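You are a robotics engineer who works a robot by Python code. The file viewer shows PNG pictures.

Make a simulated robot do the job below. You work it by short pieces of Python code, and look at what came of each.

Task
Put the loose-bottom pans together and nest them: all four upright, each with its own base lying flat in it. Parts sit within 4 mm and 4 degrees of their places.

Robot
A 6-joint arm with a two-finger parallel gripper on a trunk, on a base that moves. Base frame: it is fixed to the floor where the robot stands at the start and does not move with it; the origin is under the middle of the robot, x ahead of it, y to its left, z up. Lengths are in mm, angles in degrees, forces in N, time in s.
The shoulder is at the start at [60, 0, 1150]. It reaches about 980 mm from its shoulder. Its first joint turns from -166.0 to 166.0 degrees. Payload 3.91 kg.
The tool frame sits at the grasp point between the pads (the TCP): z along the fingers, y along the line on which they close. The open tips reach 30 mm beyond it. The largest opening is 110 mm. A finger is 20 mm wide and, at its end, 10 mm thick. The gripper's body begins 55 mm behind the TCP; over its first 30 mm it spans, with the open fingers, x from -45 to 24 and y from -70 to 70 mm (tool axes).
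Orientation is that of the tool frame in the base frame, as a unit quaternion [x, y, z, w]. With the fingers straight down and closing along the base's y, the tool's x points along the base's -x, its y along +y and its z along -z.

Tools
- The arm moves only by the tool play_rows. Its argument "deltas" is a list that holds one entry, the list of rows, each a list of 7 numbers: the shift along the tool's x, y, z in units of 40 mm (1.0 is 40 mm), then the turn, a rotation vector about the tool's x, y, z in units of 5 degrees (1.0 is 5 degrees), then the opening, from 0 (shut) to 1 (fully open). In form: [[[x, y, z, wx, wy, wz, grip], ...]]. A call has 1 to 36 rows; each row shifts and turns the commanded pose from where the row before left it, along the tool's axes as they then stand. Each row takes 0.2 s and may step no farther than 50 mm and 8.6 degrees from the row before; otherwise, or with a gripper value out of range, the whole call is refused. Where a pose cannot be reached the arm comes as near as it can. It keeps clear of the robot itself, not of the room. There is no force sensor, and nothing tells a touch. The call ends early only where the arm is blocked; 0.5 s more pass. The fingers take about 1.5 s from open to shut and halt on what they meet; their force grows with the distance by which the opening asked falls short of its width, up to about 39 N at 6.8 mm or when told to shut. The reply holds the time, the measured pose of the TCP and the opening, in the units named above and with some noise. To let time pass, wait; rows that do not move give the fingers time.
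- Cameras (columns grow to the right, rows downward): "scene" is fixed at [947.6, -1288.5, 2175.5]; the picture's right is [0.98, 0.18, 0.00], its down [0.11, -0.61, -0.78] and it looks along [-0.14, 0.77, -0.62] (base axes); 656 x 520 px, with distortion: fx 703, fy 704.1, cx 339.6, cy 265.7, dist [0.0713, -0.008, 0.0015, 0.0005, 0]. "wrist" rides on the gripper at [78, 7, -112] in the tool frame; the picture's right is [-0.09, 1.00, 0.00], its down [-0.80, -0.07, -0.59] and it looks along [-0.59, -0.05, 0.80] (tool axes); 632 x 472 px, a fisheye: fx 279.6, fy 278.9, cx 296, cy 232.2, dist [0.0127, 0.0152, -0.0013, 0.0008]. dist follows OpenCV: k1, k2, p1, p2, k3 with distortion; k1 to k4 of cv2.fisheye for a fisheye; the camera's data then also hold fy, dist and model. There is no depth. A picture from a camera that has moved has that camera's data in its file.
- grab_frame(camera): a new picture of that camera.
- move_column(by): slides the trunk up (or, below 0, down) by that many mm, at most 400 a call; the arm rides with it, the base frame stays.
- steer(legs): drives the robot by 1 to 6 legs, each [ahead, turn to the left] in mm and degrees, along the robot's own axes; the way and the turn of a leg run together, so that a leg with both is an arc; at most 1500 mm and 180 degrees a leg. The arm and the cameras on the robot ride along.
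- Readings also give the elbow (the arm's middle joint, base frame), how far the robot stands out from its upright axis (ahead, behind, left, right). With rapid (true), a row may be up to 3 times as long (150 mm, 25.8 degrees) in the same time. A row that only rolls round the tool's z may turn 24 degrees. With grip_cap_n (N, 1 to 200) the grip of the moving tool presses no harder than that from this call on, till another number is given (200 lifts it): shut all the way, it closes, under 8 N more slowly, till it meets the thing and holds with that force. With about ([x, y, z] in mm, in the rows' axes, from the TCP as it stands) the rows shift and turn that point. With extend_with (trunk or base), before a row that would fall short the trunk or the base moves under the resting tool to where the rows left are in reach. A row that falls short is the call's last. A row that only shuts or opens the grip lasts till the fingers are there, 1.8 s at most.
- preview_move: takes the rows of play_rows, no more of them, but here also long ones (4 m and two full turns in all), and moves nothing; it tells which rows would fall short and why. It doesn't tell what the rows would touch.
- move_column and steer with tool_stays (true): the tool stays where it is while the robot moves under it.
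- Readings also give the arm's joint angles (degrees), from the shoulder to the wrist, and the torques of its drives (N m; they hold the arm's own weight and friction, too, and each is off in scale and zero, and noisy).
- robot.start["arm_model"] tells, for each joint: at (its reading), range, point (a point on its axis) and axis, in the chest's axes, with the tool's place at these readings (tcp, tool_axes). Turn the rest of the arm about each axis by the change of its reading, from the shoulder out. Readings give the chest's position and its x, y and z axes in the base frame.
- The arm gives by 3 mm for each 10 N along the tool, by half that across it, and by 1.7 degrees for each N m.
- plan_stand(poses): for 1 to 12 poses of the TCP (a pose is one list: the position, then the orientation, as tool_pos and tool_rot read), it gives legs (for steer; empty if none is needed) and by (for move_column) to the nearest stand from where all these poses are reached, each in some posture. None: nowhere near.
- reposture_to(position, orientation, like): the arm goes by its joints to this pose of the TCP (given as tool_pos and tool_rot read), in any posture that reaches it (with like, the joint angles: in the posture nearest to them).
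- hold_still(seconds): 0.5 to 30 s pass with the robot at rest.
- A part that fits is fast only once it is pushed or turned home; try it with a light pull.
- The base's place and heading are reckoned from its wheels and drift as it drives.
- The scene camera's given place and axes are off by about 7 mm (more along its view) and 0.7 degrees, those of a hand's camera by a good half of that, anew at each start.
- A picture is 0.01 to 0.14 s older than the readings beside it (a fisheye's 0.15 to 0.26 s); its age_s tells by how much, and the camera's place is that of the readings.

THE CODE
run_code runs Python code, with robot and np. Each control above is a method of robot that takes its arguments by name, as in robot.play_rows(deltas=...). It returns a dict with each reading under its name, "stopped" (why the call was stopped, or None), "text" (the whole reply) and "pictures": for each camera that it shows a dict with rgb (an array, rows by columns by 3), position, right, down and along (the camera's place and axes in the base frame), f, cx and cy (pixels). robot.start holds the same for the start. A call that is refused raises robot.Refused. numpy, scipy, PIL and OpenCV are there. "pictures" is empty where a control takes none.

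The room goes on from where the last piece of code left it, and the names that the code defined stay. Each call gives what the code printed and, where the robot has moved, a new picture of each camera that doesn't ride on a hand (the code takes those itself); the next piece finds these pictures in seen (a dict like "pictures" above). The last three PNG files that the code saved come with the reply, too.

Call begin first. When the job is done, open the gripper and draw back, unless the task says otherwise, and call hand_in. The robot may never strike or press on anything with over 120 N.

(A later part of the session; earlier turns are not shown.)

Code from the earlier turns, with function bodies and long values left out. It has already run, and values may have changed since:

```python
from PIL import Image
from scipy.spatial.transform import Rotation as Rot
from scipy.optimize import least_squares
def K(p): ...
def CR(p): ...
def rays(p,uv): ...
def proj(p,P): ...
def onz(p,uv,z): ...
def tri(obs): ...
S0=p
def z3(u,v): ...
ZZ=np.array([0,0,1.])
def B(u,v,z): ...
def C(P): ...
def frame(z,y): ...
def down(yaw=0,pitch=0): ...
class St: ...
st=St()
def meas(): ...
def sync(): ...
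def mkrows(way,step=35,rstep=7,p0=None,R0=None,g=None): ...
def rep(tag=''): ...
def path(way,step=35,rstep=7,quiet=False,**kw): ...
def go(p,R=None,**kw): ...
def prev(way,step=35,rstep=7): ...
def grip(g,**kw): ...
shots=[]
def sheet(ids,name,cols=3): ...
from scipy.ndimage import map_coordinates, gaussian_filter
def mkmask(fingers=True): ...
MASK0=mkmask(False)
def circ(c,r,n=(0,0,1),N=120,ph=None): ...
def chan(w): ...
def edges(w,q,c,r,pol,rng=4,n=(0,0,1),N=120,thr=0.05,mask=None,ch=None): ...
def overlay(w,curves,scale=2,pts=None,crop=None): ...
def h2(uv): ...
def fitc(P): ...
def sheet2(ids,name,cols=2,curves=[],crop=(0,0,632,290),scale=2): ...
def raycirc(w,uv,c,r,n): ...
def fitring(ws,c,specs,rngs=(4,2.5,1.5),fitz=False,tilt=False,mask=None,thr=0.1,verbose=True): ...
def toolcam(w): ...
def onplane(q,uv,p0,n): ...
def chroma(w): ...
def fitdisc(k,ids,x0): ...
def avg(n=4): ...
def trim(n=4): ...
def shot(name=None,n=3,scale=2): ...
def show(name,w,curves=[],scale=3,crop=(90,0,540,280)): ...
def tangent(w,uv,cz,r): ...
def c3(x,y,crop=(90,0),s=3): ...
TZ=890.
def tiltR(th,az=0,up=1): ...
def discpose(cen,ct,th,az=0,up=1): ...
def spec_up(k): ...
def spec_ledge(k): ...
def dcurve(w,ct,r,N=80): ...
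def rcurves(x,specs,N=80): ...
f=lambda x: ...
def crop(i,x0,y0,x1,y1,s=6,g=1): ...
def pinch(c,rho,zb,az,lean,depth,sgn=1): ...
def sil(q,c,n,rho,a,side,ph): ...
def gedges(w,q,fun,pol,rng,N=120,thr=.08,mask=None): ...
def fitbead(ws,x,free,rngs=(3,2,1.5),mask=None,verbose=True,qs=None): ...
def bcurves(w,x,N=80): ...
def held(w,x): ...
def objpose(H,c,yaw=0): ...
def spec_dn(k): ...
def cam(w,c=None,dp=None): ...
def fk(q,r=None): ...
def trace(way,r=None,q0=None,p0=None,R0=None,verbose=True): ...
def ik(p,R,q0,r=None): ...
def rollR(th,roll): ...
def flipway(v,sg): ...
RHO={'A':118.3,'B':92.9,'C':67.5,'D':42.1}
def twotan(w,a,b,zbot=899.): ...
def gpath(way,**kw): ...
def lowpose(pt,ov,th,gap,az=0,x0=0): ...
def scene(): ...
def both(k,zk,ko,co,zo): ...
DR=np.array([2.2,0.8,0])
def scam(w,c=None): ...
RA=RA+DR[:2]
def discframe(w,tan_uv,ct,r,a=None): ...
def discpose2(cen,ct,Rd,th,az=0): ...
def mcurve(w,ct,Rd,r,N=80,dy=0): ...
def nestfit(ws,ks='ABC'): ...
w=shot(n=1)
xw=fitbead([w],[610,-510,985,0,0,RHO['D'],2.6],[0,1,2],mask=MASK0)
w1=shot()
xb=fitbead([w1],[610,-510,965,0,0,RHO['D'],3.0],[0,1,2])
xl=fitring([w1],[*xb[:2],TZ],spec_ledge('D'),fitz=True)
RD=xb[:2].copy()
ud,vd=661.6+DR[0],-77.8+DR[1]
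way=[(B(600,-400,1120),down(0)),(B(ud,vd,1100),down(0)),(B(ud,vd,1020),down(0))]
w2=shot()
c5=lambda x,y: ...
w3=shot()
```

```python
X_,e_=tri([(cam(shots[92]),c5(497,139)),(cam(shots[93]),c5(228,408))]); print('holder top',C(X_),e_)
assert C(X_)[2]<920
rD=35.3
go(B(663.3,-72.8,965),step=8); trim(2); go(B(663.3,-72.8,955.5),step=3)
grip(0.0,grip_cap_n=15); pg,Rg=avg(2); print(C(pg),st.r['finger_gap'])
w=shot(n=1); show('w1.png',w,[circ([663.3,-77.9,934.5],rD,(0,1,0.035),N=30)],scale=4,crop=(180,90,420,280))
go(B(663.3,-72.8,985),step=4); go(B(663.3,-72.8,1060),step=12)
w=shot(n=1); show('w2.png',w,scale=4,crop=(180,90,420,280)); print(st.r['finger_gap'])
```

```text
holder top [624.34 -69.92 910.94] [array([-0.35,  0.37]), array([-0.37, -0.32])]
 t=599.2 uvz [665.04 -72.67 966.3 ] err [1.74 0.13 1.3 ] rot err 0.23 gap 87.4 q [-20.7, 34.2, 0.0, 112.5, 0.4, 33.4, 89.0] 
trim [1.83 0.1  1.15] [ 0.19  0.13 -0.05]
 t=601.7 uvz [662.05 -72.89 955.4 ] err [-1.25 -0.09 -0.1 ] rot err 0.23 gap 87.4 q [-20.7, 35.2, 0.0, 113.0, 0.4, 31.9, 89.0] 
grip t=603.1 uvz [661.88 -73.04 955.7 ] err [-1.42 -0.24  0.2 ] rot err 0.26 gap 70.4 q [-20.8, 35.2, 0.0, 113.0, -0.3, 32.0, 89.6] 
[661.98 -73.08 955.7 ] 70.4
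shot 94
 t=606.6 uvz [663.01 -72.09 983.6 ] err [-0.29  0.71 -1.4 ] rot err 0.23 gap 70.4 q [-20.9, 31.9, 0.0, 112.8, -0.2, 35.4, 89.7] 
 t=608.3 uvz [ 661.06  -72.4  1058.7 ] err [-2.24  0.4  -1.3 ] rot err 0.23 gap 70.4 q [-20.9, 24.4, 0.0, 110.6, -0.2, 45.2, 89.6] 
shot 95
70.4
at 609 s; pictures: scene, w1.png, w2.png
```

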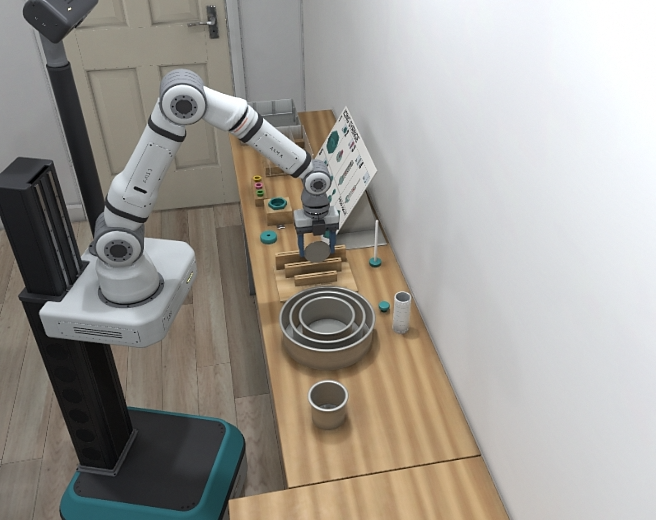

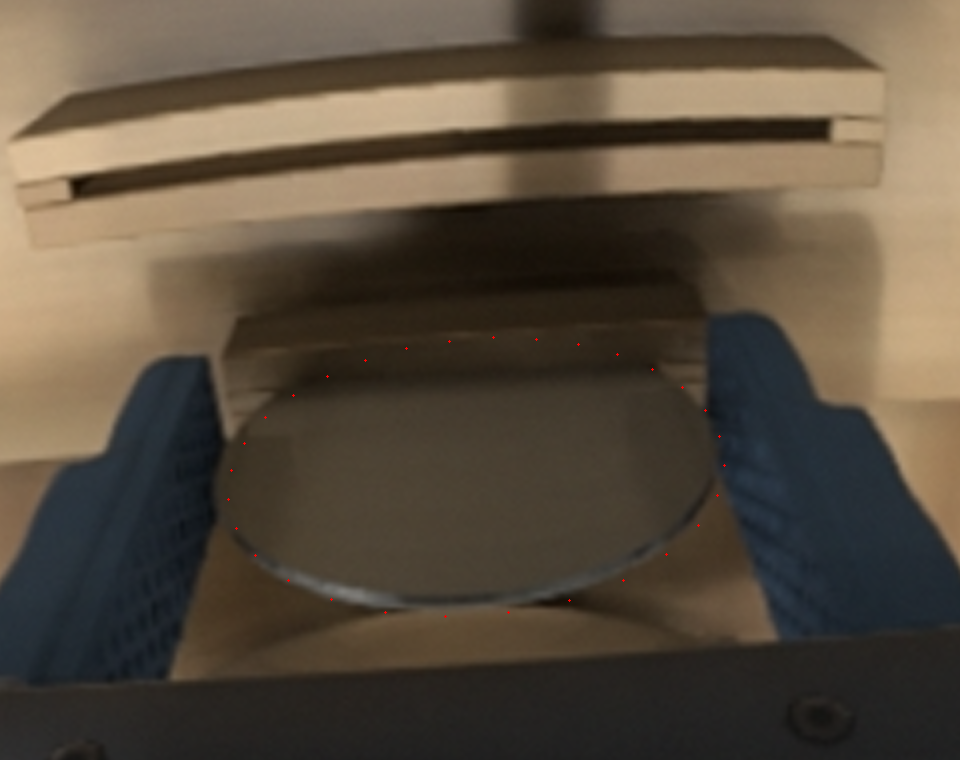

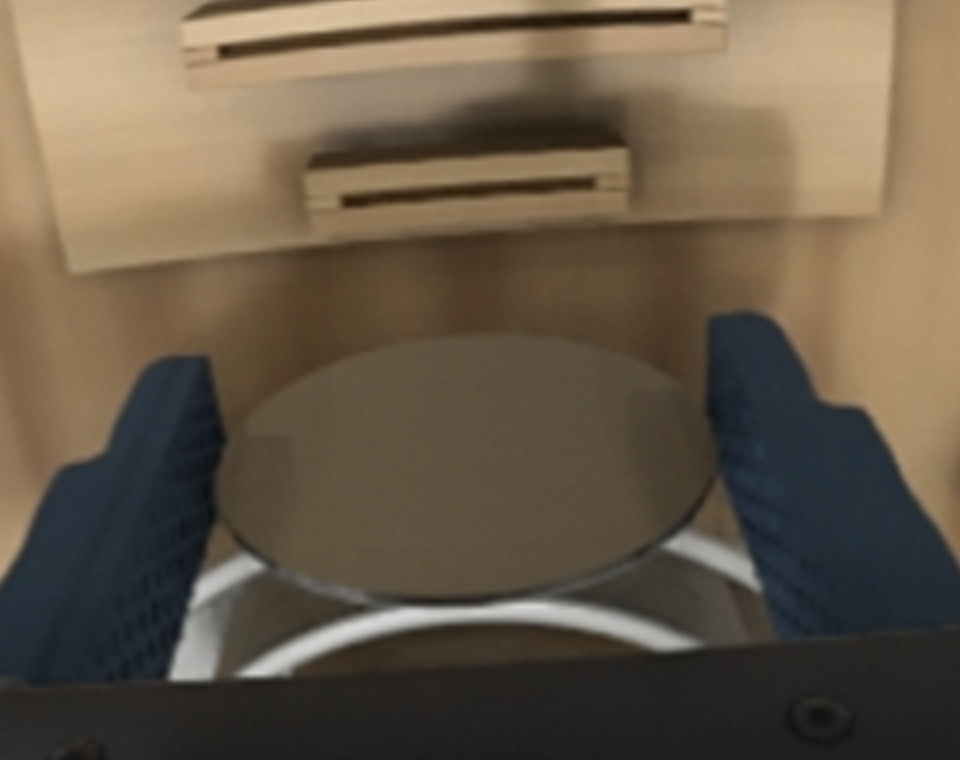

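```python
RD=np.array([607.2,-509.4])
way=[(B(620,-300,1120),down(-90)),(B(570,-510,1120),down(-90)),(B(570,-510,1100),rollR(45,45)),(B(586,-509.4,1060),rollR(0,90)),(B(586,-509.4,1020),rollR(0,90))]
trace(way+[(B(586,-509.4,979),rollR(0,90))]); path(way,step=25,rstep=5); trim(2)
w=shot(); show('w1.png',w,bcurves(w,np.r_[RD,964.5,0,0,RHO['D'],3.0]),scale=4,crop=(180,90,420,280)); rep()
```

```text
[ 620. -300. 1120.] [  6.  21.   0. 104.   0.  54.  62.] margin 36 dq 4 wrist [ 620. -300. 1325.]
[ 570. -510. 1120.] [27. 33.  0. 85.  0. 62. 42.] margin 44 dq 4 wrist [ 570. -510. 1325.]
[ 570. -510. 1100.] [ 39.  28.   0. 107.  69.  41.  21.] margin 40 dq 10 wrist [ 425. -510. 1245.]
[ 586. -509. 1060.] [ 44.  48.   0. 112. 114.  81.  19.] margin 34 dq 7 wrist [ 381. -509. 1060.]
[ 586. -509. 1020.] [ 44.  53.   0. 110. 114.  83.  16.] margin 32 dq 3 wrist [ 381. -509. 1020.]
[ 586. -509.  979.] [ 44.  58.   0. 107. 114.  84.  13.] margin 31 dq 3 wrist [ 381. -509.  979.]
 t=619.1 uvz [ 584.48 -509.81 1020.  ] err [-1.52 -0.41  0.  ] rot err 0.34 gap 70.4 q [43.8, 52.7, 0.0, 110.2, 114.1, 83.0, 15.6] 
trim [-1.83  0.46  0.05] [ 0.1  -0.14 -0.16]
shot 96
 t=622.1 uvz [ 584.84 -508.88 1020.5 ] err [-1.16  0.52  0.5 ] rot err 0.18 gap 70.4 q [43.6, 52.8, 0.0, 110.1, 114.2, 82.9, 15.6]
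at 622 s; pictures: scene, w1.png
```

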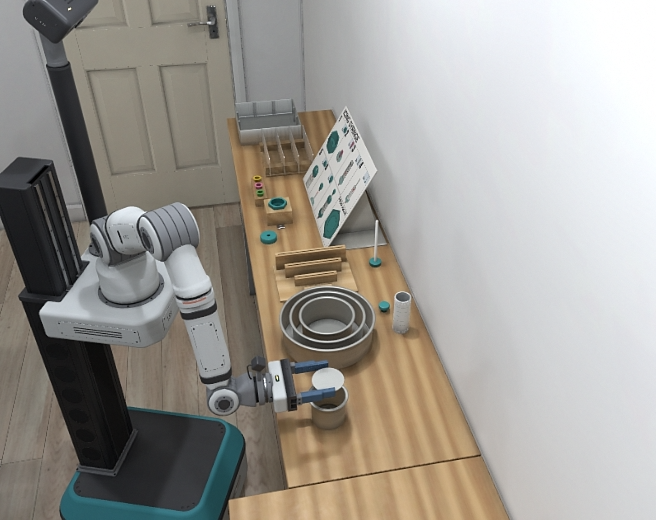

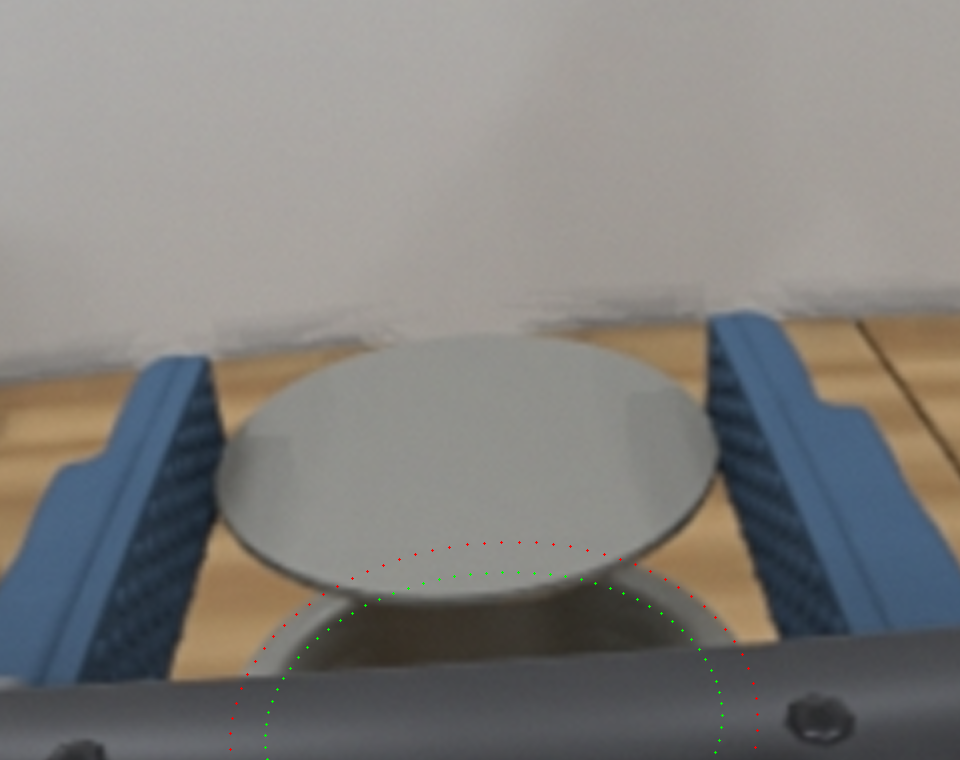

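```python
c4=lambda x,y: c3(x,y,(180,90),4)
def fitD(w):
    q=toolcam(w); ph=np.linspace(0,2*np.pi,72,endpoint=False)
    def pts(x,ph,off=0):
        Rd=Rot.from_rotvec([0,x[3],x[4]]); t=np.where(np.sin(ph)>-0.05,1.1,-1.1)
        return x[:3]+Rd.apply(np.c_[t,(rD+off)*np.cos(ph),(rD+off)*np.sin(ph)])
    x=np.array([-4.8,0,21.2,0,0]); g=gaussian_filter(w['rgb'].astype(float),(.6,.6,0))
    for rng in (3,2,1.5):
        a=proj(q,pts(x,ph)); o=proj(q,pts(x,ph,.5))-a; t=proj(q,pts(x,ph+.003))-a; nn=np.c_[t[:,1],-t[:,0]]; nn/=np.linalg.norm(nn,axis=1)[:,None]; nn*=np.sign((nn*o).sum(1))[:,None]
        s=np.arange(-rng-.5,rng+.51,.1); P=a[:,None]+nn[:,None]*s[None,:,None]
        I=np.stack([map_coordinates(g[...,c],[P[...,1],P[...,0]],order=3) for c in range(3)],-1); G=np.linalg.norm(I[:,10:]-I[:,:-10],axis=2)
        e=a+nn*s[5:-5][G.argmax(1)][:,None]; ok=G.max(1)>8
        f=lambda x: np.r_[((proj(q,pts(x,ph[ok]))-e[ok])*nn[ok]).sum(1),(x[0]+4.8)/1.,(x[2]-21.2)/1.]
        r=least_squares(f,x,loss='cauchy',f_scale=.5,x_scale=[1,1,1,.01,.01]); x=r.x
    print(x[:3],np.degrees(x[3:]),np.median(np.abs(r.fun))); return x,pts(x,ph)
xd1,_=fitD(shots[95]); xd2,P_=fitD(shots[96])
w=shots[96]; show('w1.png',w,[w['tp']+w['tR'].apply(P_)],scale=4,crop=(180,90,420,280))
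go(B(500,-509.4,1010)); w=shot()
xb=fitbead([w],[*RD,964.5,0,0,RHO['D'],3.0],[0,1,2],mask=MASK0); xb=fitbead([w,scene()],[*RD,964.5,0,0,RHO['D'],3.0],[0,1,2],mask=MASK0)
show('w2.png',w,bcurves(w,xb),scale=4,crop=(180,90,420,280))
```

```text
[-3.81  0.39 20.2 ] [-0.28  0.27] 0.18225488274286286
[-3.96  0.38 21.87] [-1.47  0.34] 0.3203327267043505
 t=623.1 uvz [ 500.58 -510.12 1010.1 ] err [ 0.58 -0.72  0.1 ] rot err 0.50 gap 70.4 q [53.4, 52.6, 0.0, 114.6, 104.6, 86.7, 12.0] 
shot 97
bead [ 566.38 -509.56  980.76] tilt [0. 0.] [42.1  3. ] n 33 med 0.21
bead [ 607.06 -506.73  962.82] tilt [0. 0.] [42.1  3. ] n 269 med 0.4
at 625 s; pictures: scene, w1.png, w2.png
```

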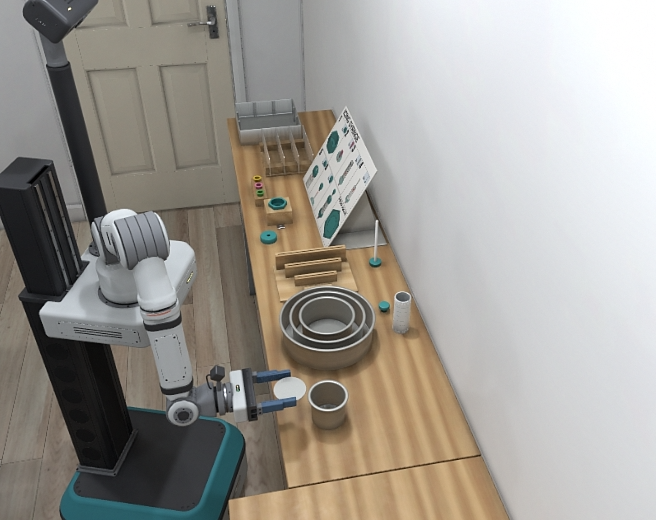

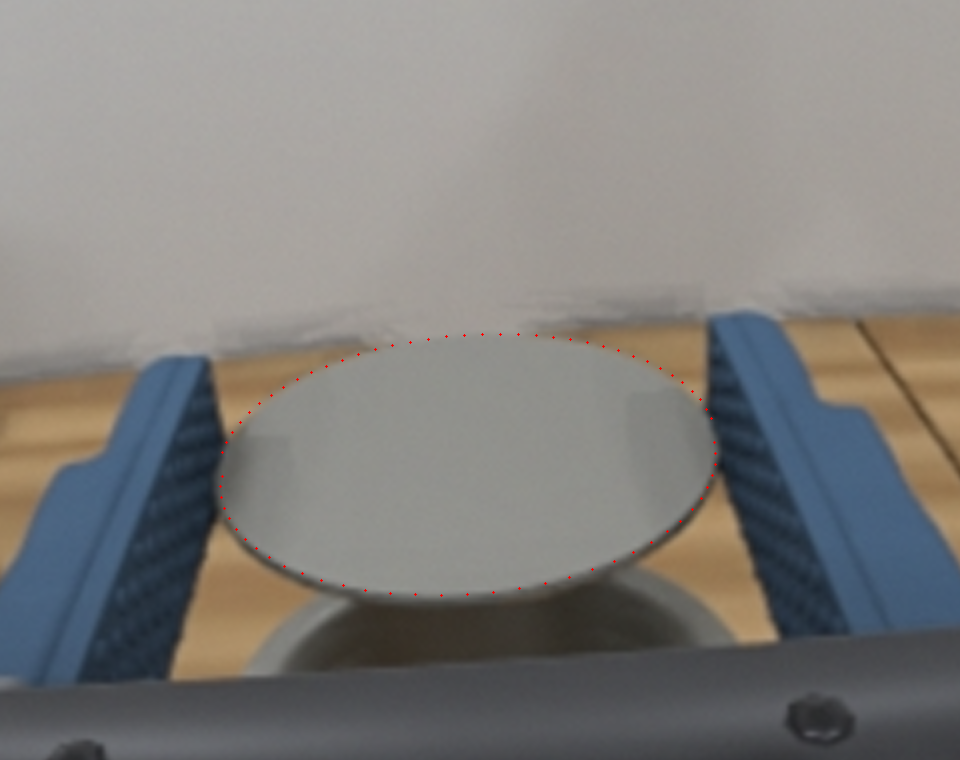

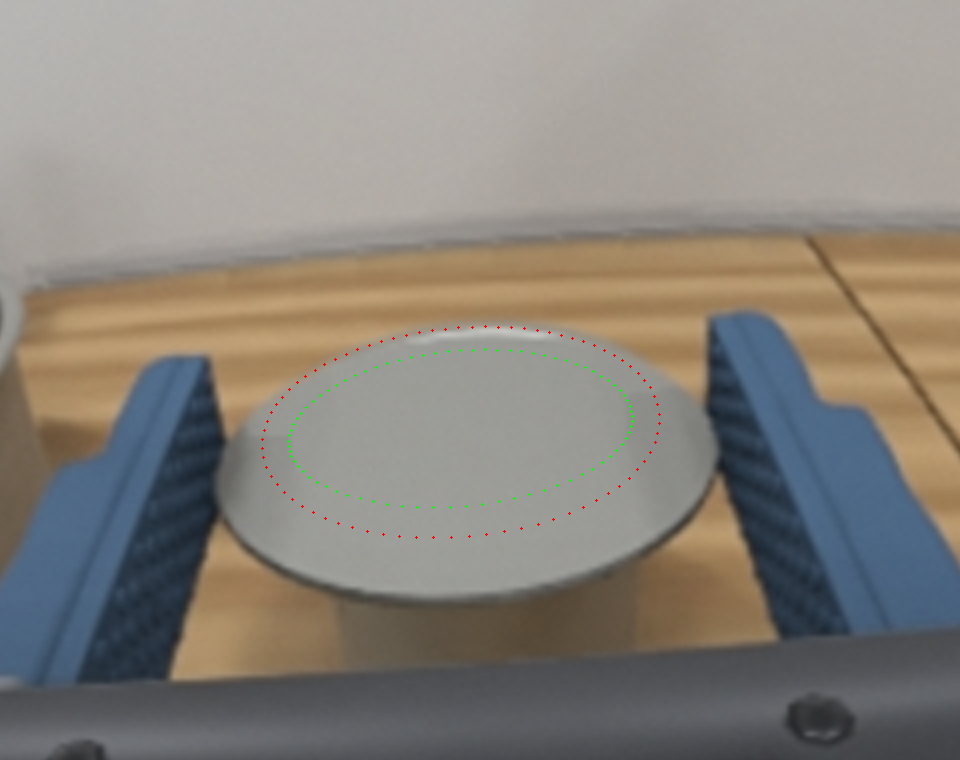

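```python
go(B(478,-509.4,965)); w=shot()
xb=fitbead([w],[*RD,964.5,0,0,RHO['D'],3.0],[0,1],mask=MASK0); xb2=fitbead([w,shots[91]],[*RD,964.5,0,0,RHO['D'],3.0],[0,1,2],mask=MASK0)
show('w1.png',w,bcurves(w,xb2),scale=4,crop=(180,70,420,280))
ctD=np.array([-4.2,0.2,21.0]); Rh=rollR(0,90); RD=xb2[:2].copy()
def dpos(z,du=0,dv=0): return B(RD[0]+du,RD[1]+dv,z)-Rh.apply(ctD)
path([(B(490,-509.4,995),Rh),(dpos(990),Rh)],step=15); trim(2); go(dpos(977.5),Rh,step=3)
w=shot(); rep(); print('disc',C(w['tp']+w['tR'].apply(ctD)))
xq=fitbead([w],[*RD,964.5,0,0,RHO['D'],3.0],[0,1],mask=MASK0)
show('w2.png',w,bcurves(w,np.r_[RD,964.5,0,0,RHO['D'],3.0]),scale=4,crop=(180,90,420,280))
```

```text
t=625.4 uvz [ 477.85 -509.48  965.4 ] err [-0.15 -0.08  0.4 ] rot err 0.36 gap 70.4 q [56.2, 58.6, 0.0, 113.0, 102.2, 88.2, 7.9] 
shot 98
bead [ 613.72 -509.35  964.5 ] tilt [0. 0.] [42.1  3. ] n 137 med 0.51
bead [ 607.01 -509.4   964.25] tilt [0. 0.] [42.1  3. ] n 330 med 0.33
 t=629.3 uvz [ 586.29 -509.02  993.5 ] err [ 0.28  0.18 -0.7 ] rot err 0.42 gap 70.4 q [43.6, 56.3, 0.0, 108.4, 114.1, 83.5, 13.6] 
trim [ 0.4   0.35 -0.9 ] [-0.41 -0.    0.28]
 t=632.3 uvz [ 585.64 -509.3   982.8 ] err [-0.37 -0.1   1.1 ] rot err 0.40 gap 70.4 q [43.6, 57.7, 0.0, 108.0, 114.7, 84.0, 13.1] 
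shot 99
 t=633.8 uvz [ 585.64 -509.3   982.9 ] err [-0.37 -0.1   1.2 ] rot err 0.30 gap 70.4 q [43.6, 57.7, 0.0, 108.0, 114.7, 83.9, 13.1] 
disc [ 606.71 -509.61  978.74]
bead [ 608.16 -509.2   964.5 ] tilt [0. 0.] [42.1  3. ] n 19 med 0.36
at 634 s; pictures: scene, w1.png, w2.png
```

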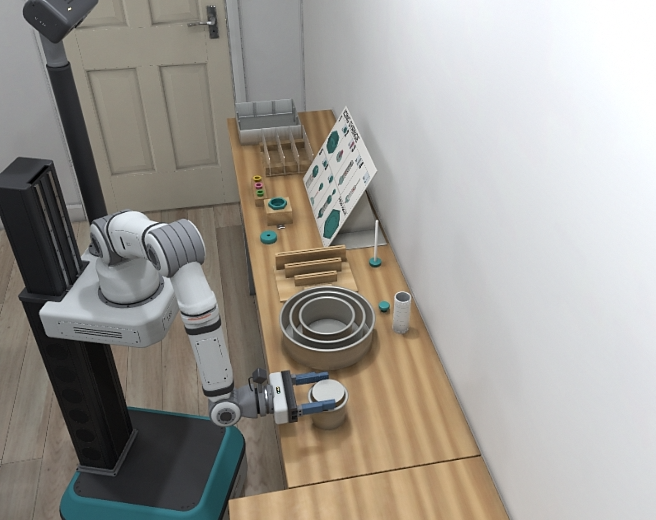

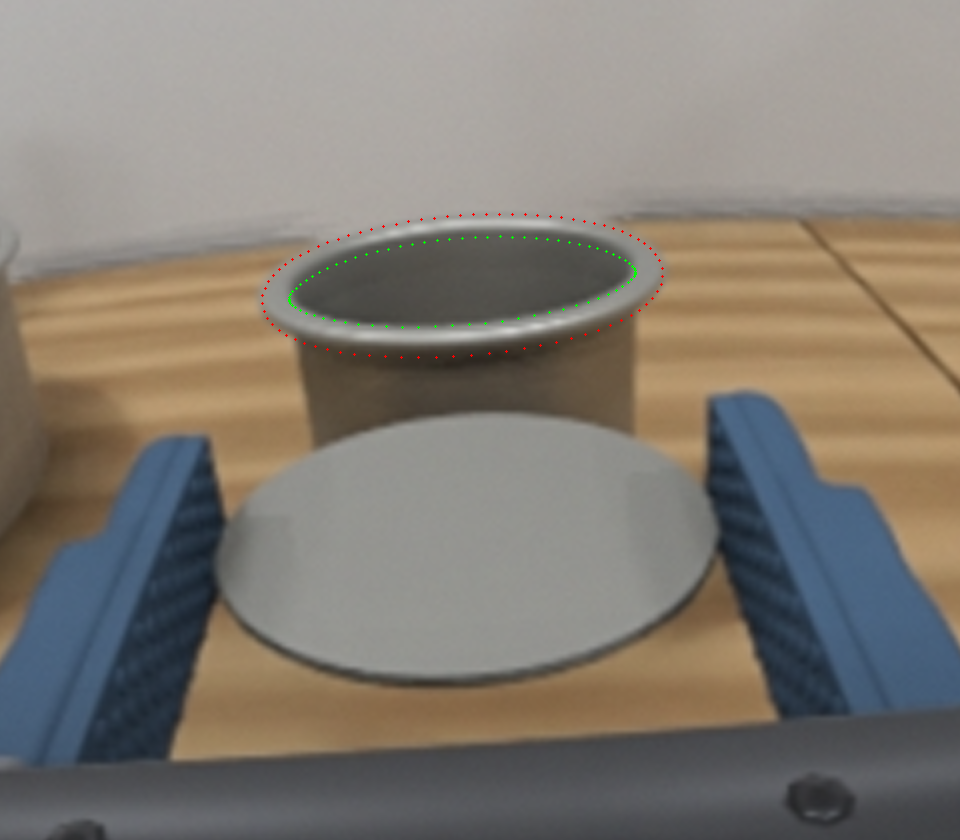

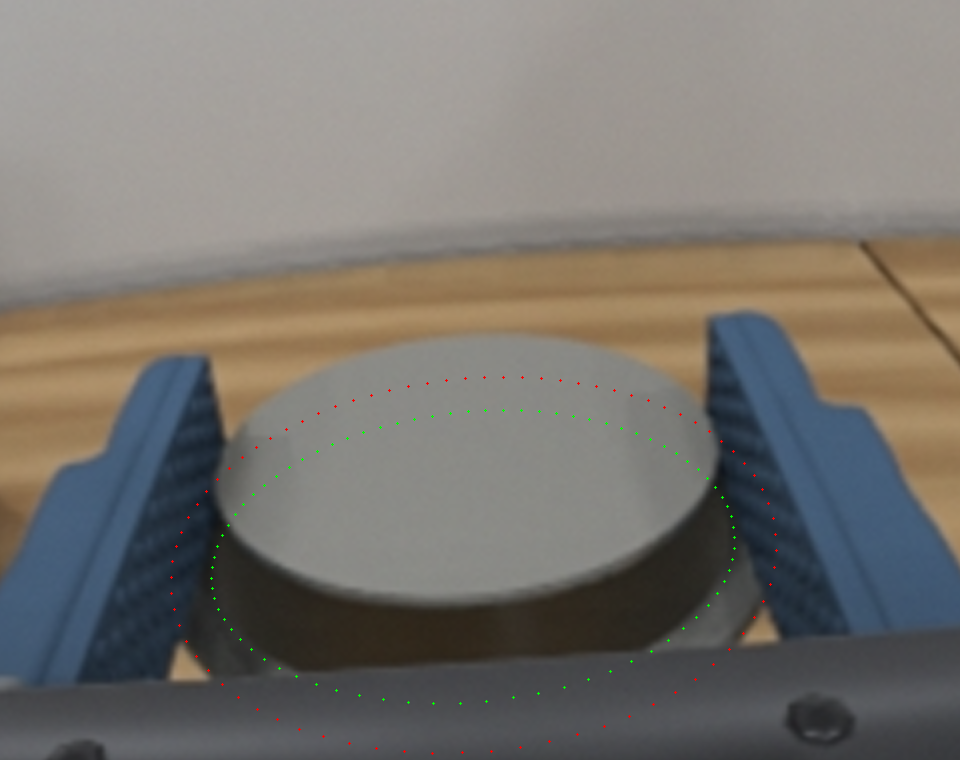

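```python
go(dpos(974.8,0.8,0.2),Rh,step=1.5); p_,R_=avg(2); print('disc',C(p_+R_.apply(ctD)))
grip(0.85); st.r=robot.hold_still(seconds=1)
go(st.p+ZZ*50,step=12); st.g=1
path([(B(570,-510,1100),rollR(45,45)),(B(590,-545,1075),down(-90,-8))]); w=shot()
xb=fitbead([w],[*RD,964.5,0,0,RHO['D'],3.0],[0,1,2]); RD=xb[:2].copy()
show('w1.png',w,[circ([*RD,895.5],rD,N=24)],scale=5,crop=(220,30,400,200))
```

```text
t=634.7 uvz [ 586.2  -508.98  979.3 ] err [-0.61  0.02  0.3 ] rot err 0.30 gap 70.4 q [43.5, 58.0, 0.0, 107.9, 114.8, 84.0, 12.9] 
disc [ 607.33 -509.25  974.81]
grip t=636.4 uvz [ 586.48 -509.09  978.8 ] err [-0.33 -0.09 -0.2 ] rot err 0.27 gap 93.6 q [43.5, 58.1, 0.0, 107.8, 114.8, 84.0, 12.9] 
 t=639.0 uvz [ 586.08 -510.12 1030.3 ] err [-0.73 -1.11  1.3 ] rot err 0.30 gap 93.6 q [43.5, 51.2, 0.0, 110.8, 114.4, 82.4, 16.5] 
 t=643.1 uvz [ 587.71 -546.52 1076.5 ] err [-2.29 -1.52  1.5 ] rot err 0.25 gap 110.0 q [29.5, 44.1, 0.0, 72.4, 5.3, 69.7, 37.3] 
shot 100
bead [ 608.01 -509.03  964.06] tilt [0. 0.] [42.1  3. ] n 240 med 0.39
at 645 s; pictures: scene, w1.png
```

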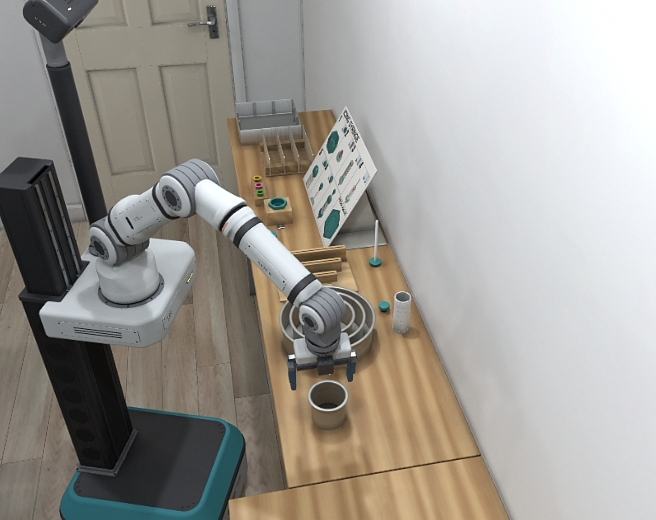

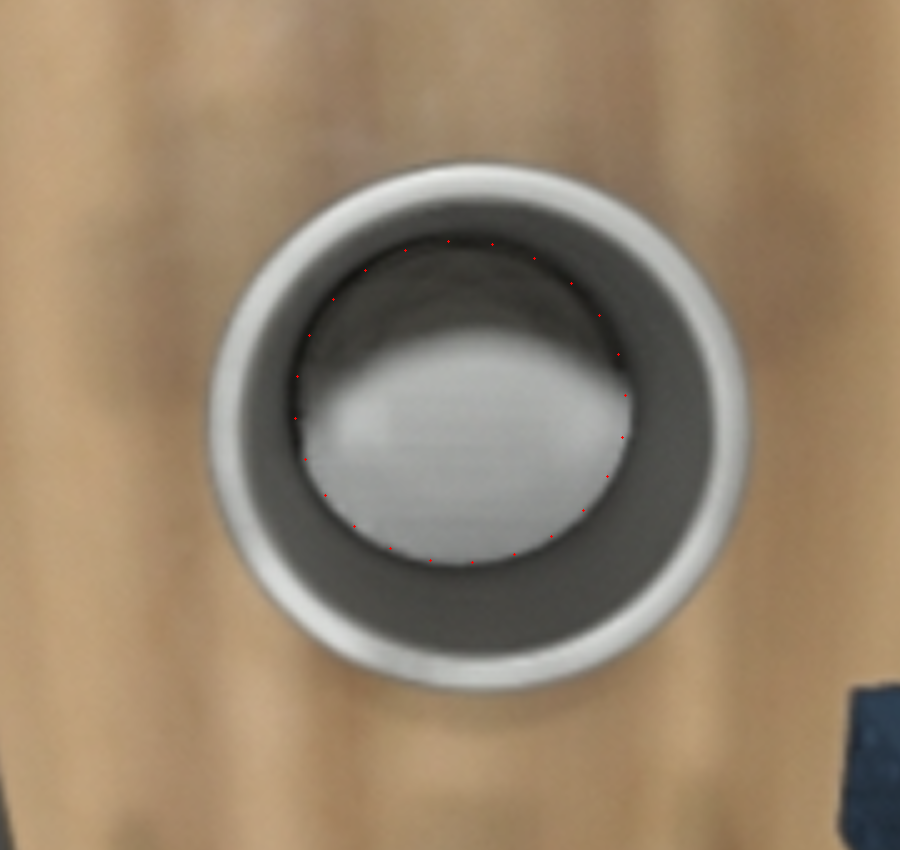

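```python
st.g=0.96; go(B(*RD,1020),down(-90)); trim(2); w=shot(n=1); xb=fitbead([w],[*RD,964.5,0,0,RHO['D'],3.1],[0,1]); 
RD=(RD+xb[:2])/2
go(B(*RD,992),step=8); trim(2); go(B(*RD,982.5),step=4); grip(0.0,grip_cap_n=20); pg,Rg=avg(2); print(C(pg))
go(B(*RD,1000),step=4); w=shot(n=1); sc=scene()
xw=fitbead([w,sc],[*RD,982,0,0,RHO['D'],3.1],[0,1,2,3,4],mask=MASK0); show('w1.png',w,bcurves(w,xw)+[circ([*xw[:2],xw[2]-69],rD,N=24)])
RN=np.array([654.3,-254.7])
way=[(B(*RD,1110),down(-90)),(B(*RN,1110),down(-90))]; path(way,step=18); trim(2); go(B(*RN,1020),step=8); trim(2)
w=shot(); sc=scene()
xi=fitbead([w,sc],[*RN,1002,0,0,RHO['D'],3.1],[0,1,2,3,4],mask=MASK0); xi1=fitbead([w],[*RN,1002,0,0,RHO['D'],3.1],[0,1,2],mask=MASK0)
xs_=nestfit([w])
show('w2.png',w,bcurves(w,xi)+bcurves(w,xs_['C']),crop=(0,0,632,290),scale=2)
```

```text
t=645.5 uvz [ 606.02 -509.66 1019.9 ] err [-1.99 -0.63 -0.1 ] rot err 0.61 gap 105.9 q [24.3, 42.9, 0.0, 83.9, -0.2, 53.5, 44.9] 
trim [-1.87 -0.89  0.1 ] [ 0.12  0.43 -0.37]
shot 101
bead [ 608.37 -509.42  964.5 ] tilt [0. 0.] [42.1  3.1] n 192 med 0.59
 t=648.8 uvz [ 609.42 -508.09  991.6 ] err [ 1.23  1.13 -0.4 ] rot err 0.23 gap 105.9 q [24.1, 45.1, 0.0, 84.7, 0.3, 50.1, 44.3] 
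trim [ 1.36  0.49 -0.75] [ 0.13 -0.19  0.04]
 t=651.2 uvz [ 608.63 -509.29  982.8 ] err [ 0.44 -0.07  0.3 ] rot err 0.23 gap 105.9 q [24.2, 45.8, 0.0, 84.8, 0.3, 49.3, 44.2] 
grip t=652.4 uvz [ 608.19 -509.33  982.8 ] err [-0.   -0.11  0.3 ] rot err 0.23 gap 90.4 q [24.3, 45.8, 0.0, 84.9, 0.3, 49.3, 44.2] 
[ 608.37 -509.4   982.8 ]
 t=654.8 uvz [ 608.23 -509.77 1000.8 ] err [ 0.04 -0.55  0.8 ] rot err 0.23 gap 90.3 q [24.3, 44.3, 0.0, 84.6, 0.2, 51.1, 44.2] 
shot 102
bead [ 608.27 -508.97  983.51] tilt [0.91 0.11] [42.1  3.1] n 360 med 0.39
 t=660.0 uvz [ 654.08 -253.54 1110.4 ] err [-0.22  1.16  0.4 ] rot err 0.17 gap 90.3 q [-0.1, 23.2, 0.0, 102.8, 0.1, 53.9, 68.7] 
trim [0.3  0.42 1.7 ] [ 0.13 -0.19  0.04]
 t=664.7 uvz [ 653.35 -254.33 1020.  ] err [-0.95  0.37  0.  ] rot err 0.42 gap 90.3 q [-0.2, 30.8, 0.0, 107.2, -0.5, 41.8, 69.2] 
trim [-0.71  0.44  0.15] [-0.41 -0.    0.04]
shot 103
bead [ 654.24 -254.7  1001.38] tilt [ 1.28 -0.13] [42.1  3.1] n 388 med 0.35
bead [ 653.87 -254.3  1002.02] tilt [0. 0.] [42.1  3.1] n 147 med 0.36
bead [ 654.35 -254.74  965.22] tilt [0. 0.] [118.3   2.6] n 99 med 0.24
bead [ 654.76 -255.01  969.76] tilt [0. 0.] [92.9  2.6] n 135 med 0.38
bead [ 653.45 -255.17  973.46] tilt [0. 0.] [67.5  2.6] n 137 med 0.35
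at 668 s; pictures: scene, w1.png, w2.png
```

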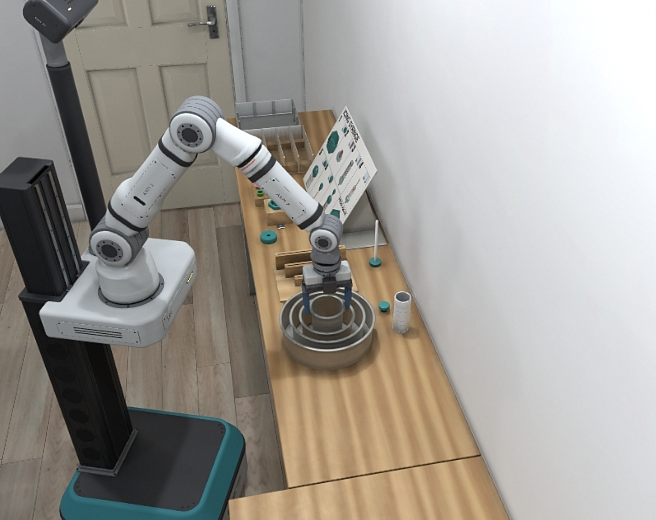

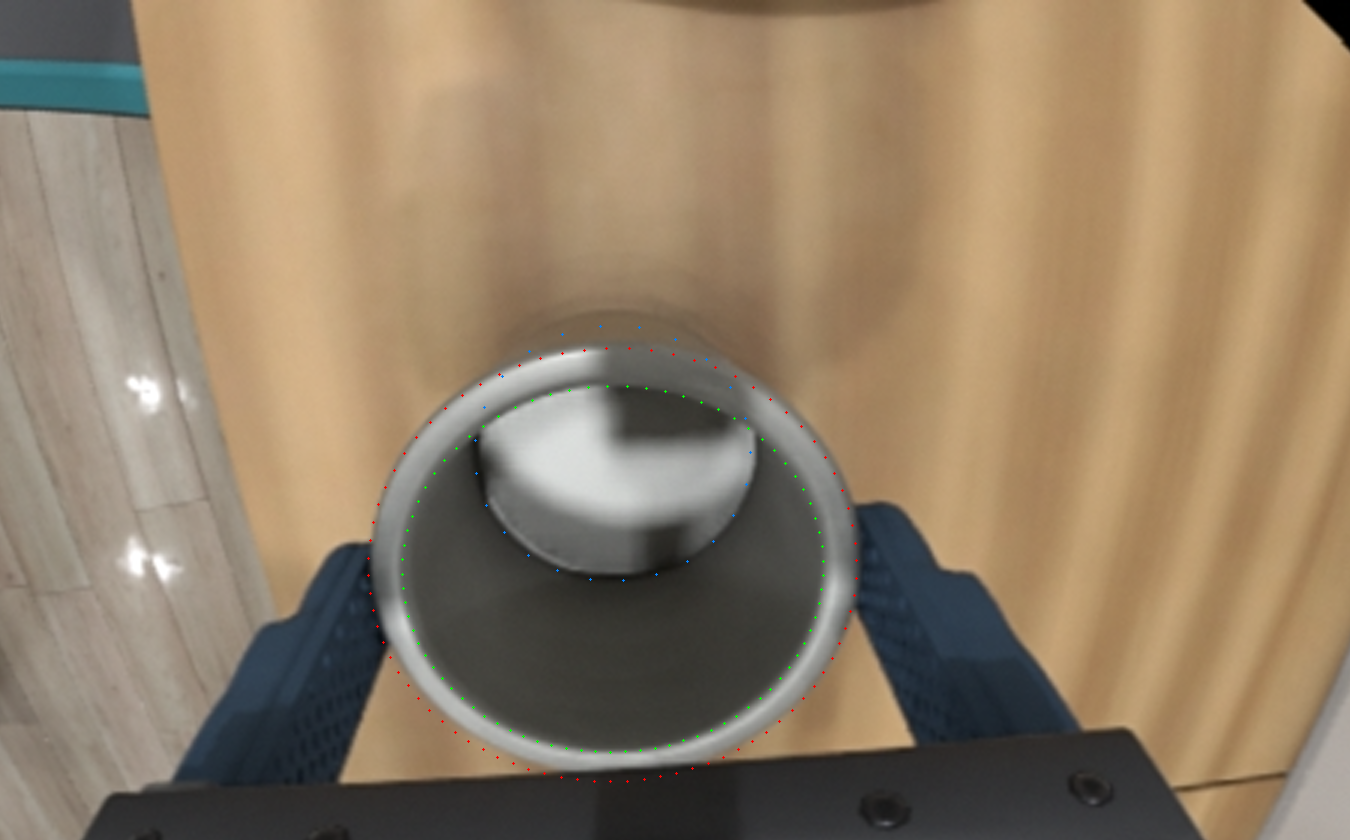

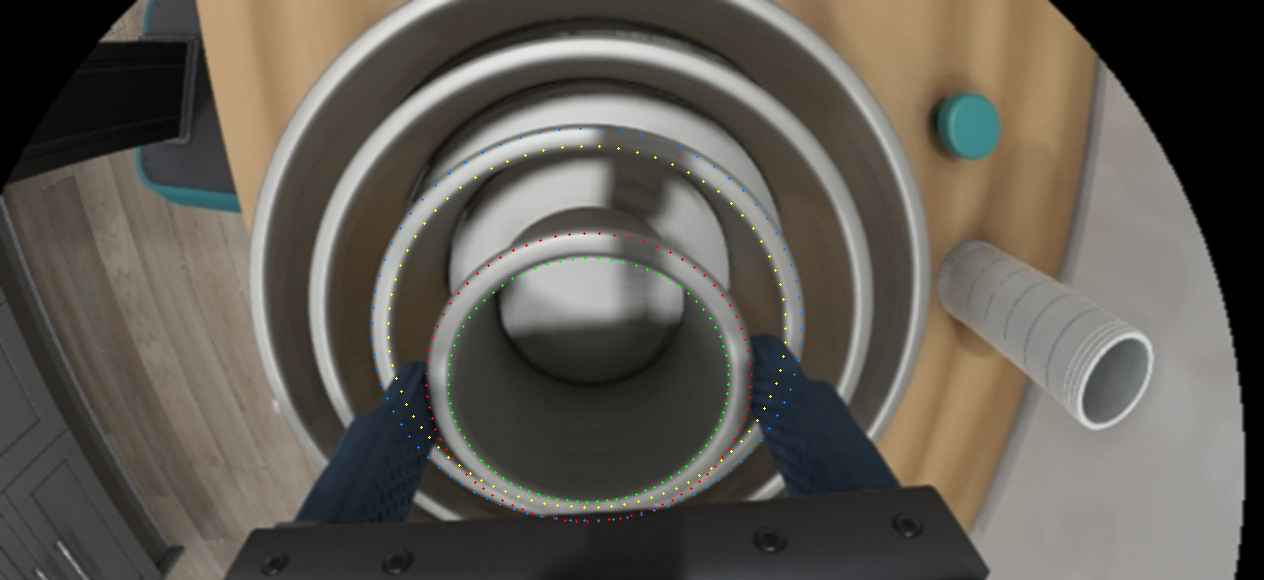

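```python
go(B(*RN,1003),step=4); trim(2)
for z in (999,996):
    go(B(*RN,z),step=1.5); print(st.r['joint torques'])
grip(97/110); go(B(*RN,1030),step=5); go(B(*RN,1070),step=20); st.g=1
ids=[]
for pz,R_ in ((B(647,-285,1110),down(-90,-8)),(B(690,-260,1110),down(0,-8)),(B(660,-225,1110),down(90,-8))):
    path([(pz,R_)]); shot(n=2); ids.append(len(shots)-1); nestfit([shots[-1]],'ABCD')
print('all, with tilt')
fin={k:fitbead([shots[i] for i in ids],[*RA,965+4.6*'ABCD'.index(k),0,0,RHO[k],2.9],[0,1,2,3,4]) for k in 'ABCD'}
show('w1.png',shots[ids[0]],[circ([*fin['D'][:2],909],rD,N=24)])
show('w2.png',shots[ids[1]],[circ([*fin['D'][:2],909],rD,N=24)])
```

```text
t=669.0 uvz [ 655.17 -255.15 1001.9 ] err [ 0.87 -0.45 -1.1 ] rot err 0.19 gap 90.3 q [0.0, 32.7, 0.0, 107.3, 0.2, 39.9, 68.4] 
trim [ 0.93 -0.58 -0.85] [ 0.16 -0.03  0.11]
 t=671.6 uvz [ 653.12 -254.35  998.1 ] err [-1.18  0.35 -0.9 ] rot err 0.19 gap 90.3 q [-0.1, 32.9, 0.0, 107.6, 0.2, 39.4, 68.5] 
[-0.6, -20.69, 0.55, -6.12, 0.02, -0.15, -0.05]
 t=672.5 uvz [ 652.42 -254.5   995.2 ] err [-1.88  0.2  -0.8 ] rot err 0.19 gap 90.3 q [0.1, 33.2, 0.0, 107.8, 0.2, 38.9, 68.4] 
[0.05, -20.53, 0.74, -6.56, 0.07, -0.08, -0.15]
grip t=673.0 uvz [ 653.6 -255.6  995.6] err [-0.7 -0.9 -0.4] rot err 0.19 gap 97.4 q [0.1, 33.1, 0.0, 107.7, 0.2, 39.1, 68.4] 
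 t=674.8 uvz [ 652.91 -252.97 1032.  ] err [-1.39  1.73  2.  ] rot err 0.19 gap 97.4 q [-0.1, 29.6, 0.0, 106.9, 0.2, 43.4, 68.6] 
 t=675.7 uvz [ 653.07 -254.22 1071.4 ] err [-1.23  0.48  1.4 ] rot err 0.19 gap 97.4 q [0.1, 26.2, 0.0, 105.2, 0.2, 48.5, 68.4] 
 t=676.6 uvz [ 645.94 -283.64 1111.4 ] err [-1.06  1.36  1.4 ] rot err 0.26 gap 109.8 q [6.2, 25.6, 0.0, 99.1, 8.3, 59.3, 57.9] 
shot 104
bead [ 654.16 -253.91  965.48] tilt [0. 0.] [118.3   2.6] n 205 med 0.14
bead [ 654.59 -254.08  970.13] tilt [0. 0.] [92.9  2.6] n 238 med 0.39
bead [ 653.13 -254.19  973.74] tilt [0. 0.] [67.5  2.6] n 235 med 0.42
bead [ 652.17 -253.3   977.79] tilt [0. 0.] [42.1  2.6] n 231 med 0.24
 t=680.6 uvz [ 689.25 -258.62 1111.9 ] err [-0.75  1.38  1.9 ] rot err 0.37 gap 109.8 q [-2.0, 31.3, 0.0, 89.6, -3.0, 66.9, -18.2] 
shot 105
bead [ 653.76 -254.15  965.34] tilt [0. 0.] [118.3   2.6] n 195 med 0.18
bead [ 654.41 -254.39  970.36] tilt [0. 0.] [92.9  2.6] n 240 med 0.36
bead [ 653.17 -254.53  975.13] tilt [0. 0.] [67.5  2.6] n 240 med 0.24
bead [ 652.21 -253.71  979.62] tilt [0. 0.] [42.1  2.6] n 240 med 0.35
 t=684.5 uvz [ 659.45 -223.96 1110.7 ] err [-0.55  1.04  0.7 ] rot err 0.31 gap 109.8 q [-6.6, 21.9, 0.0, 105.2, -10.0, 51.5, -98.5] 
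shot 106
bead [ 654.03 -255.41  964.31] tilt [0. 0.] [118.3   2.6] n 198 med 0.13
bead [ 654.57 -255.75  968.97] tilt [0. 0.] [92.9  2.6] n 240 med 0.39
bead [ 653.67 -256.27  974.29] tilt [0. 0.] [67.5  2.6] n 237 med 0.37
bead [ 652.83 -255.76  980.19] tilt [0. 0.] [42.1  2.6] n 223 med 0.33
all, with tilt
bead [ 653.69 -252.29  965.  ] tilt [-0.49  2.41] [118.3   2.9] n 592 med 0.4
bead [ 653.18 -252.87  969.36] tilt [-2.31  2.9 ] [92.9  2.9] n 715 med 0.32
bead [ 652.11 -252.98  973.18] tilt [-3.48  5.15] [67.5  2.9] n 681 med 0.4
bead [ 651.42 -253.72  977.8 ] tilt [-5.7  -0.09] [42.1  2.9] n 657 med 0.38
at 685 s; pictures: scene, w1.png, w2.png
```

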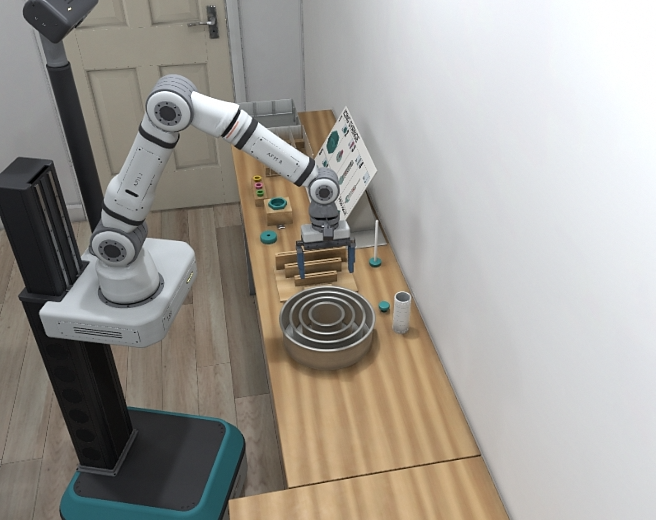

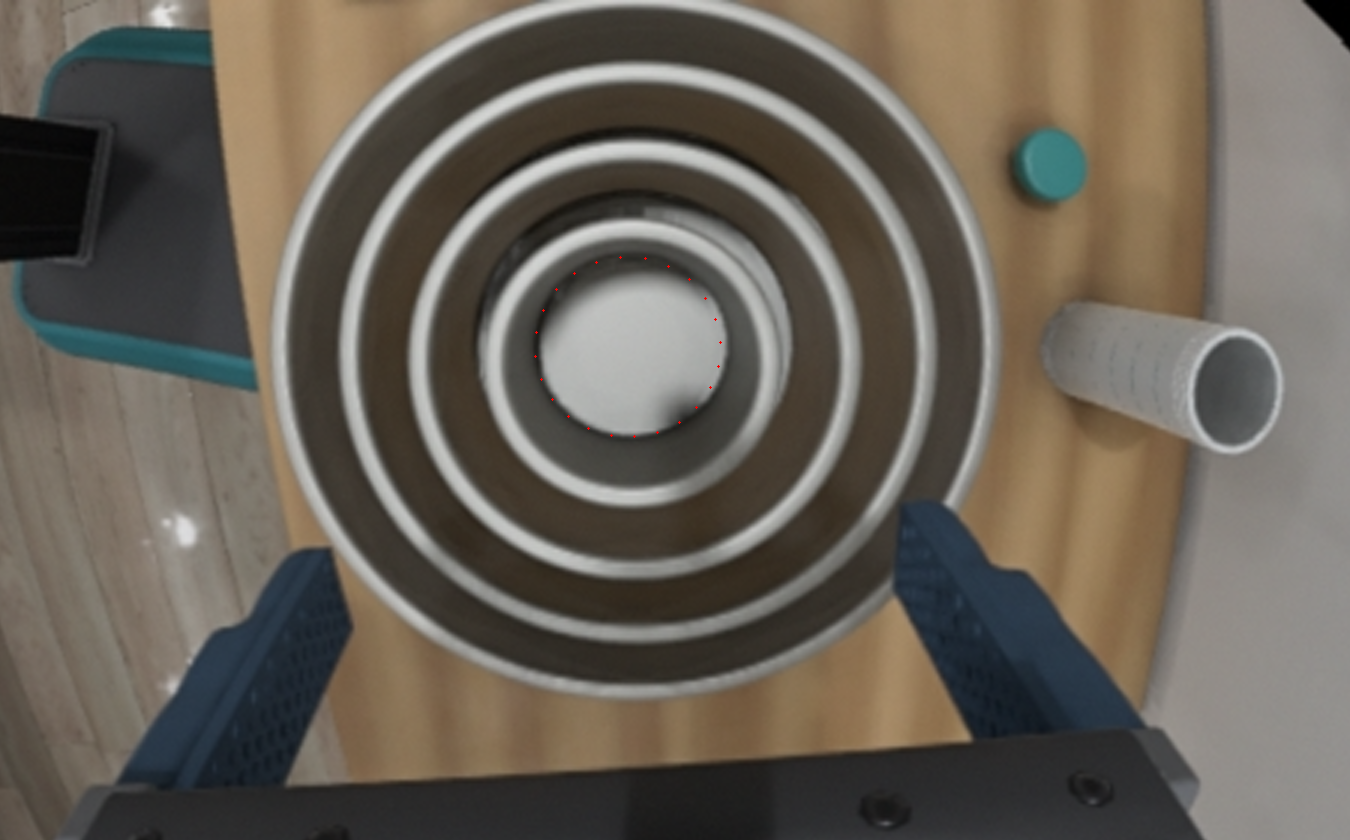

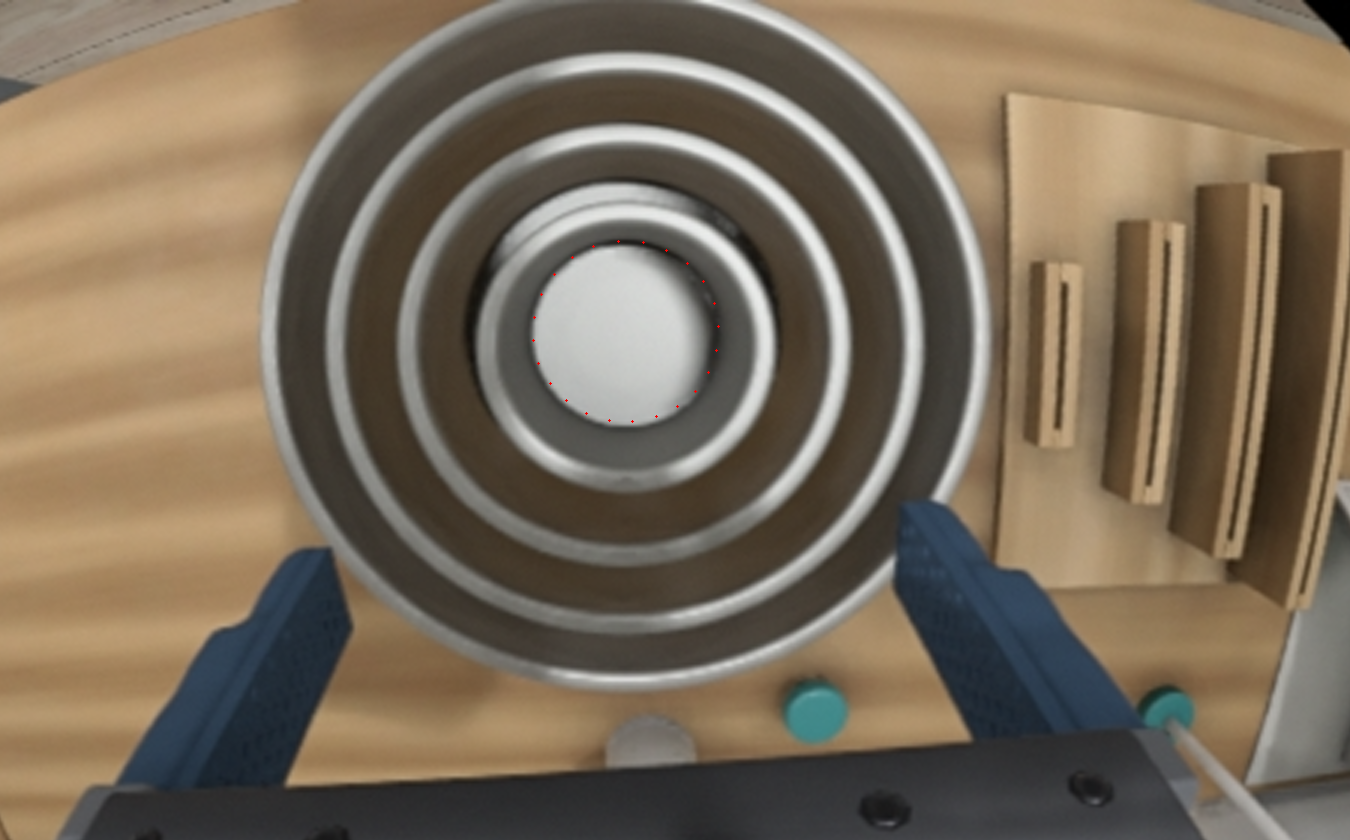

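```python
path([(B(620,-300,1150),down(0,0)),(B(640,-470,1100),down(60,20))]); wa=shot()
path([(B(520,-330,1130),down(0,10)),(B(470,-280,1090),down(0,25))]); wb=shot()
path([(B(430,-330,1250),down(0,0))]); st.r=robot.hold_still(seconds=2)
sc=scene()
for nm_,ws in (('scene',[sc]),('side',[wa]),('front',[wb]),('all',[sc,wa,wb])):
    print(nm_)
    for k in 'ABCD': fitbead(ws,[653.6,-254.6,965+4.7*'ABCD'.index(k),0,0,RHO[k],2.8],[0,1,3,4] if len(ws)==1 else [0,1,2,3,4],rngs=(2,1.5,1.2))
a=Image.fromarray(S0['rgb']).crop((220,80,490,480)).resize((675,1000),Image.LANCZOS); b=Image.fromarray(sc['rgb']).crop((220,80,490,480)).resize((675,1000),Image.LANCZOS)
Image.fromarray(np.hstack([np.array(a),np.array(b)])).save('w1.png'); show('w2.png',wb)
```

```text
t=690.3 uvz [ 639.28 -470.28 1099.9 ] err [-0.72 -0.28 -0.1 ] rot err 0.31 gap 109.8 q [25.8, 40.0, 0.0, 77.8, 20.4, 69.5, -115.8] 
shot 107
 t=694.6 uvz [ 468.32 -278.91 1090.2 ] err [-1.68  1.09  0.2 ] rot err 0.18 gap 109.8 q [24.3, 0.8, 0.0, 142.2, 44.7, 25.6, -84.5] 
shot 108
 t=697.6 uvz [ 430.75 -328.2  1250.7 ] err [0.75 1.8  0.7 ] rot err 0.30 gap 109.8 q [24.2, -4.4, 0.0, 115.1, -0.1, 69.5, -45.3] 
scene
bead [ 654.41 -254.59  965.  ] tilt [ 0.14 -0.04] [118.3   2.8] n 231 med 0.24
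bead [ 654.68 -256.07  969.7 ] tilt [0.04 0.1 ] [92.9  2.8] n 240 med 0.17
bead [ 653.29 -257.31  974.4 ] tilt [0.06 0.17] [67.5  2.8] n 240 med 0.16
bead [ 652.22 -257.77  979.1 ] tilt [0.23 0.23] [42.1  2.8] n 240 med 0.14
side
bead [ 654.08 -255.55  965.  ] tilt [-0.03 -0.09] [118.3   2.8] n 138 med 0.16
bead [ 654.   -257.14  969.7 ] tilt [ 0.23 -0.04] [92.9  2.8] n 118 med 0.21
bead [ 651.89 -259.06  974.4 ] tilt [0.06 0.25] [67.5  2.8] n 149 med 0.26
bead [ 650.6  -260.14  979.1 ] tilt [0.14 0.47] [42.1  2.8] n 171 med 0.33
front
bead [ 652.61 -254.79  965.  ] tilt [0.1  0.02] [118.3   2.8] n 172 med 0.2
bead [ 650.94 -255.15  969.7 ] tilt [0.67 0.09] [92.9  2.8] n 215 med 0.32
bead [ 647.86 -255.53  974.4 ] tilt [0.94 0.1 ] [67.5  2.8] n 240 med 0.31
bead [ 652.16 -253.93  979.1 ] tilt [-7.81 -2.1 ] [42.1  2.8] n 172 med 0.47
all
bead [ 654.08 -254.87  964.09] tilt [-0.18  0.05] [118.3   2.8] n 536 med 0.25
bead [ 654.7  -255.02  967.53] tilt [-0.19 -0.02] [92.9  2.8] n 573 med 0.23
bead [ 653.43 -255.    971.11] tilt [-0.27 -0.06] [67.5  2.8] n 630 med 0.25
bead [ 652.56 -254.16  974.75] tilt [-0.28 -0.09] [42.1  2.8] n 655 med 0.26
at 700 s; pictures: scene, w1.png, w2.png
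```

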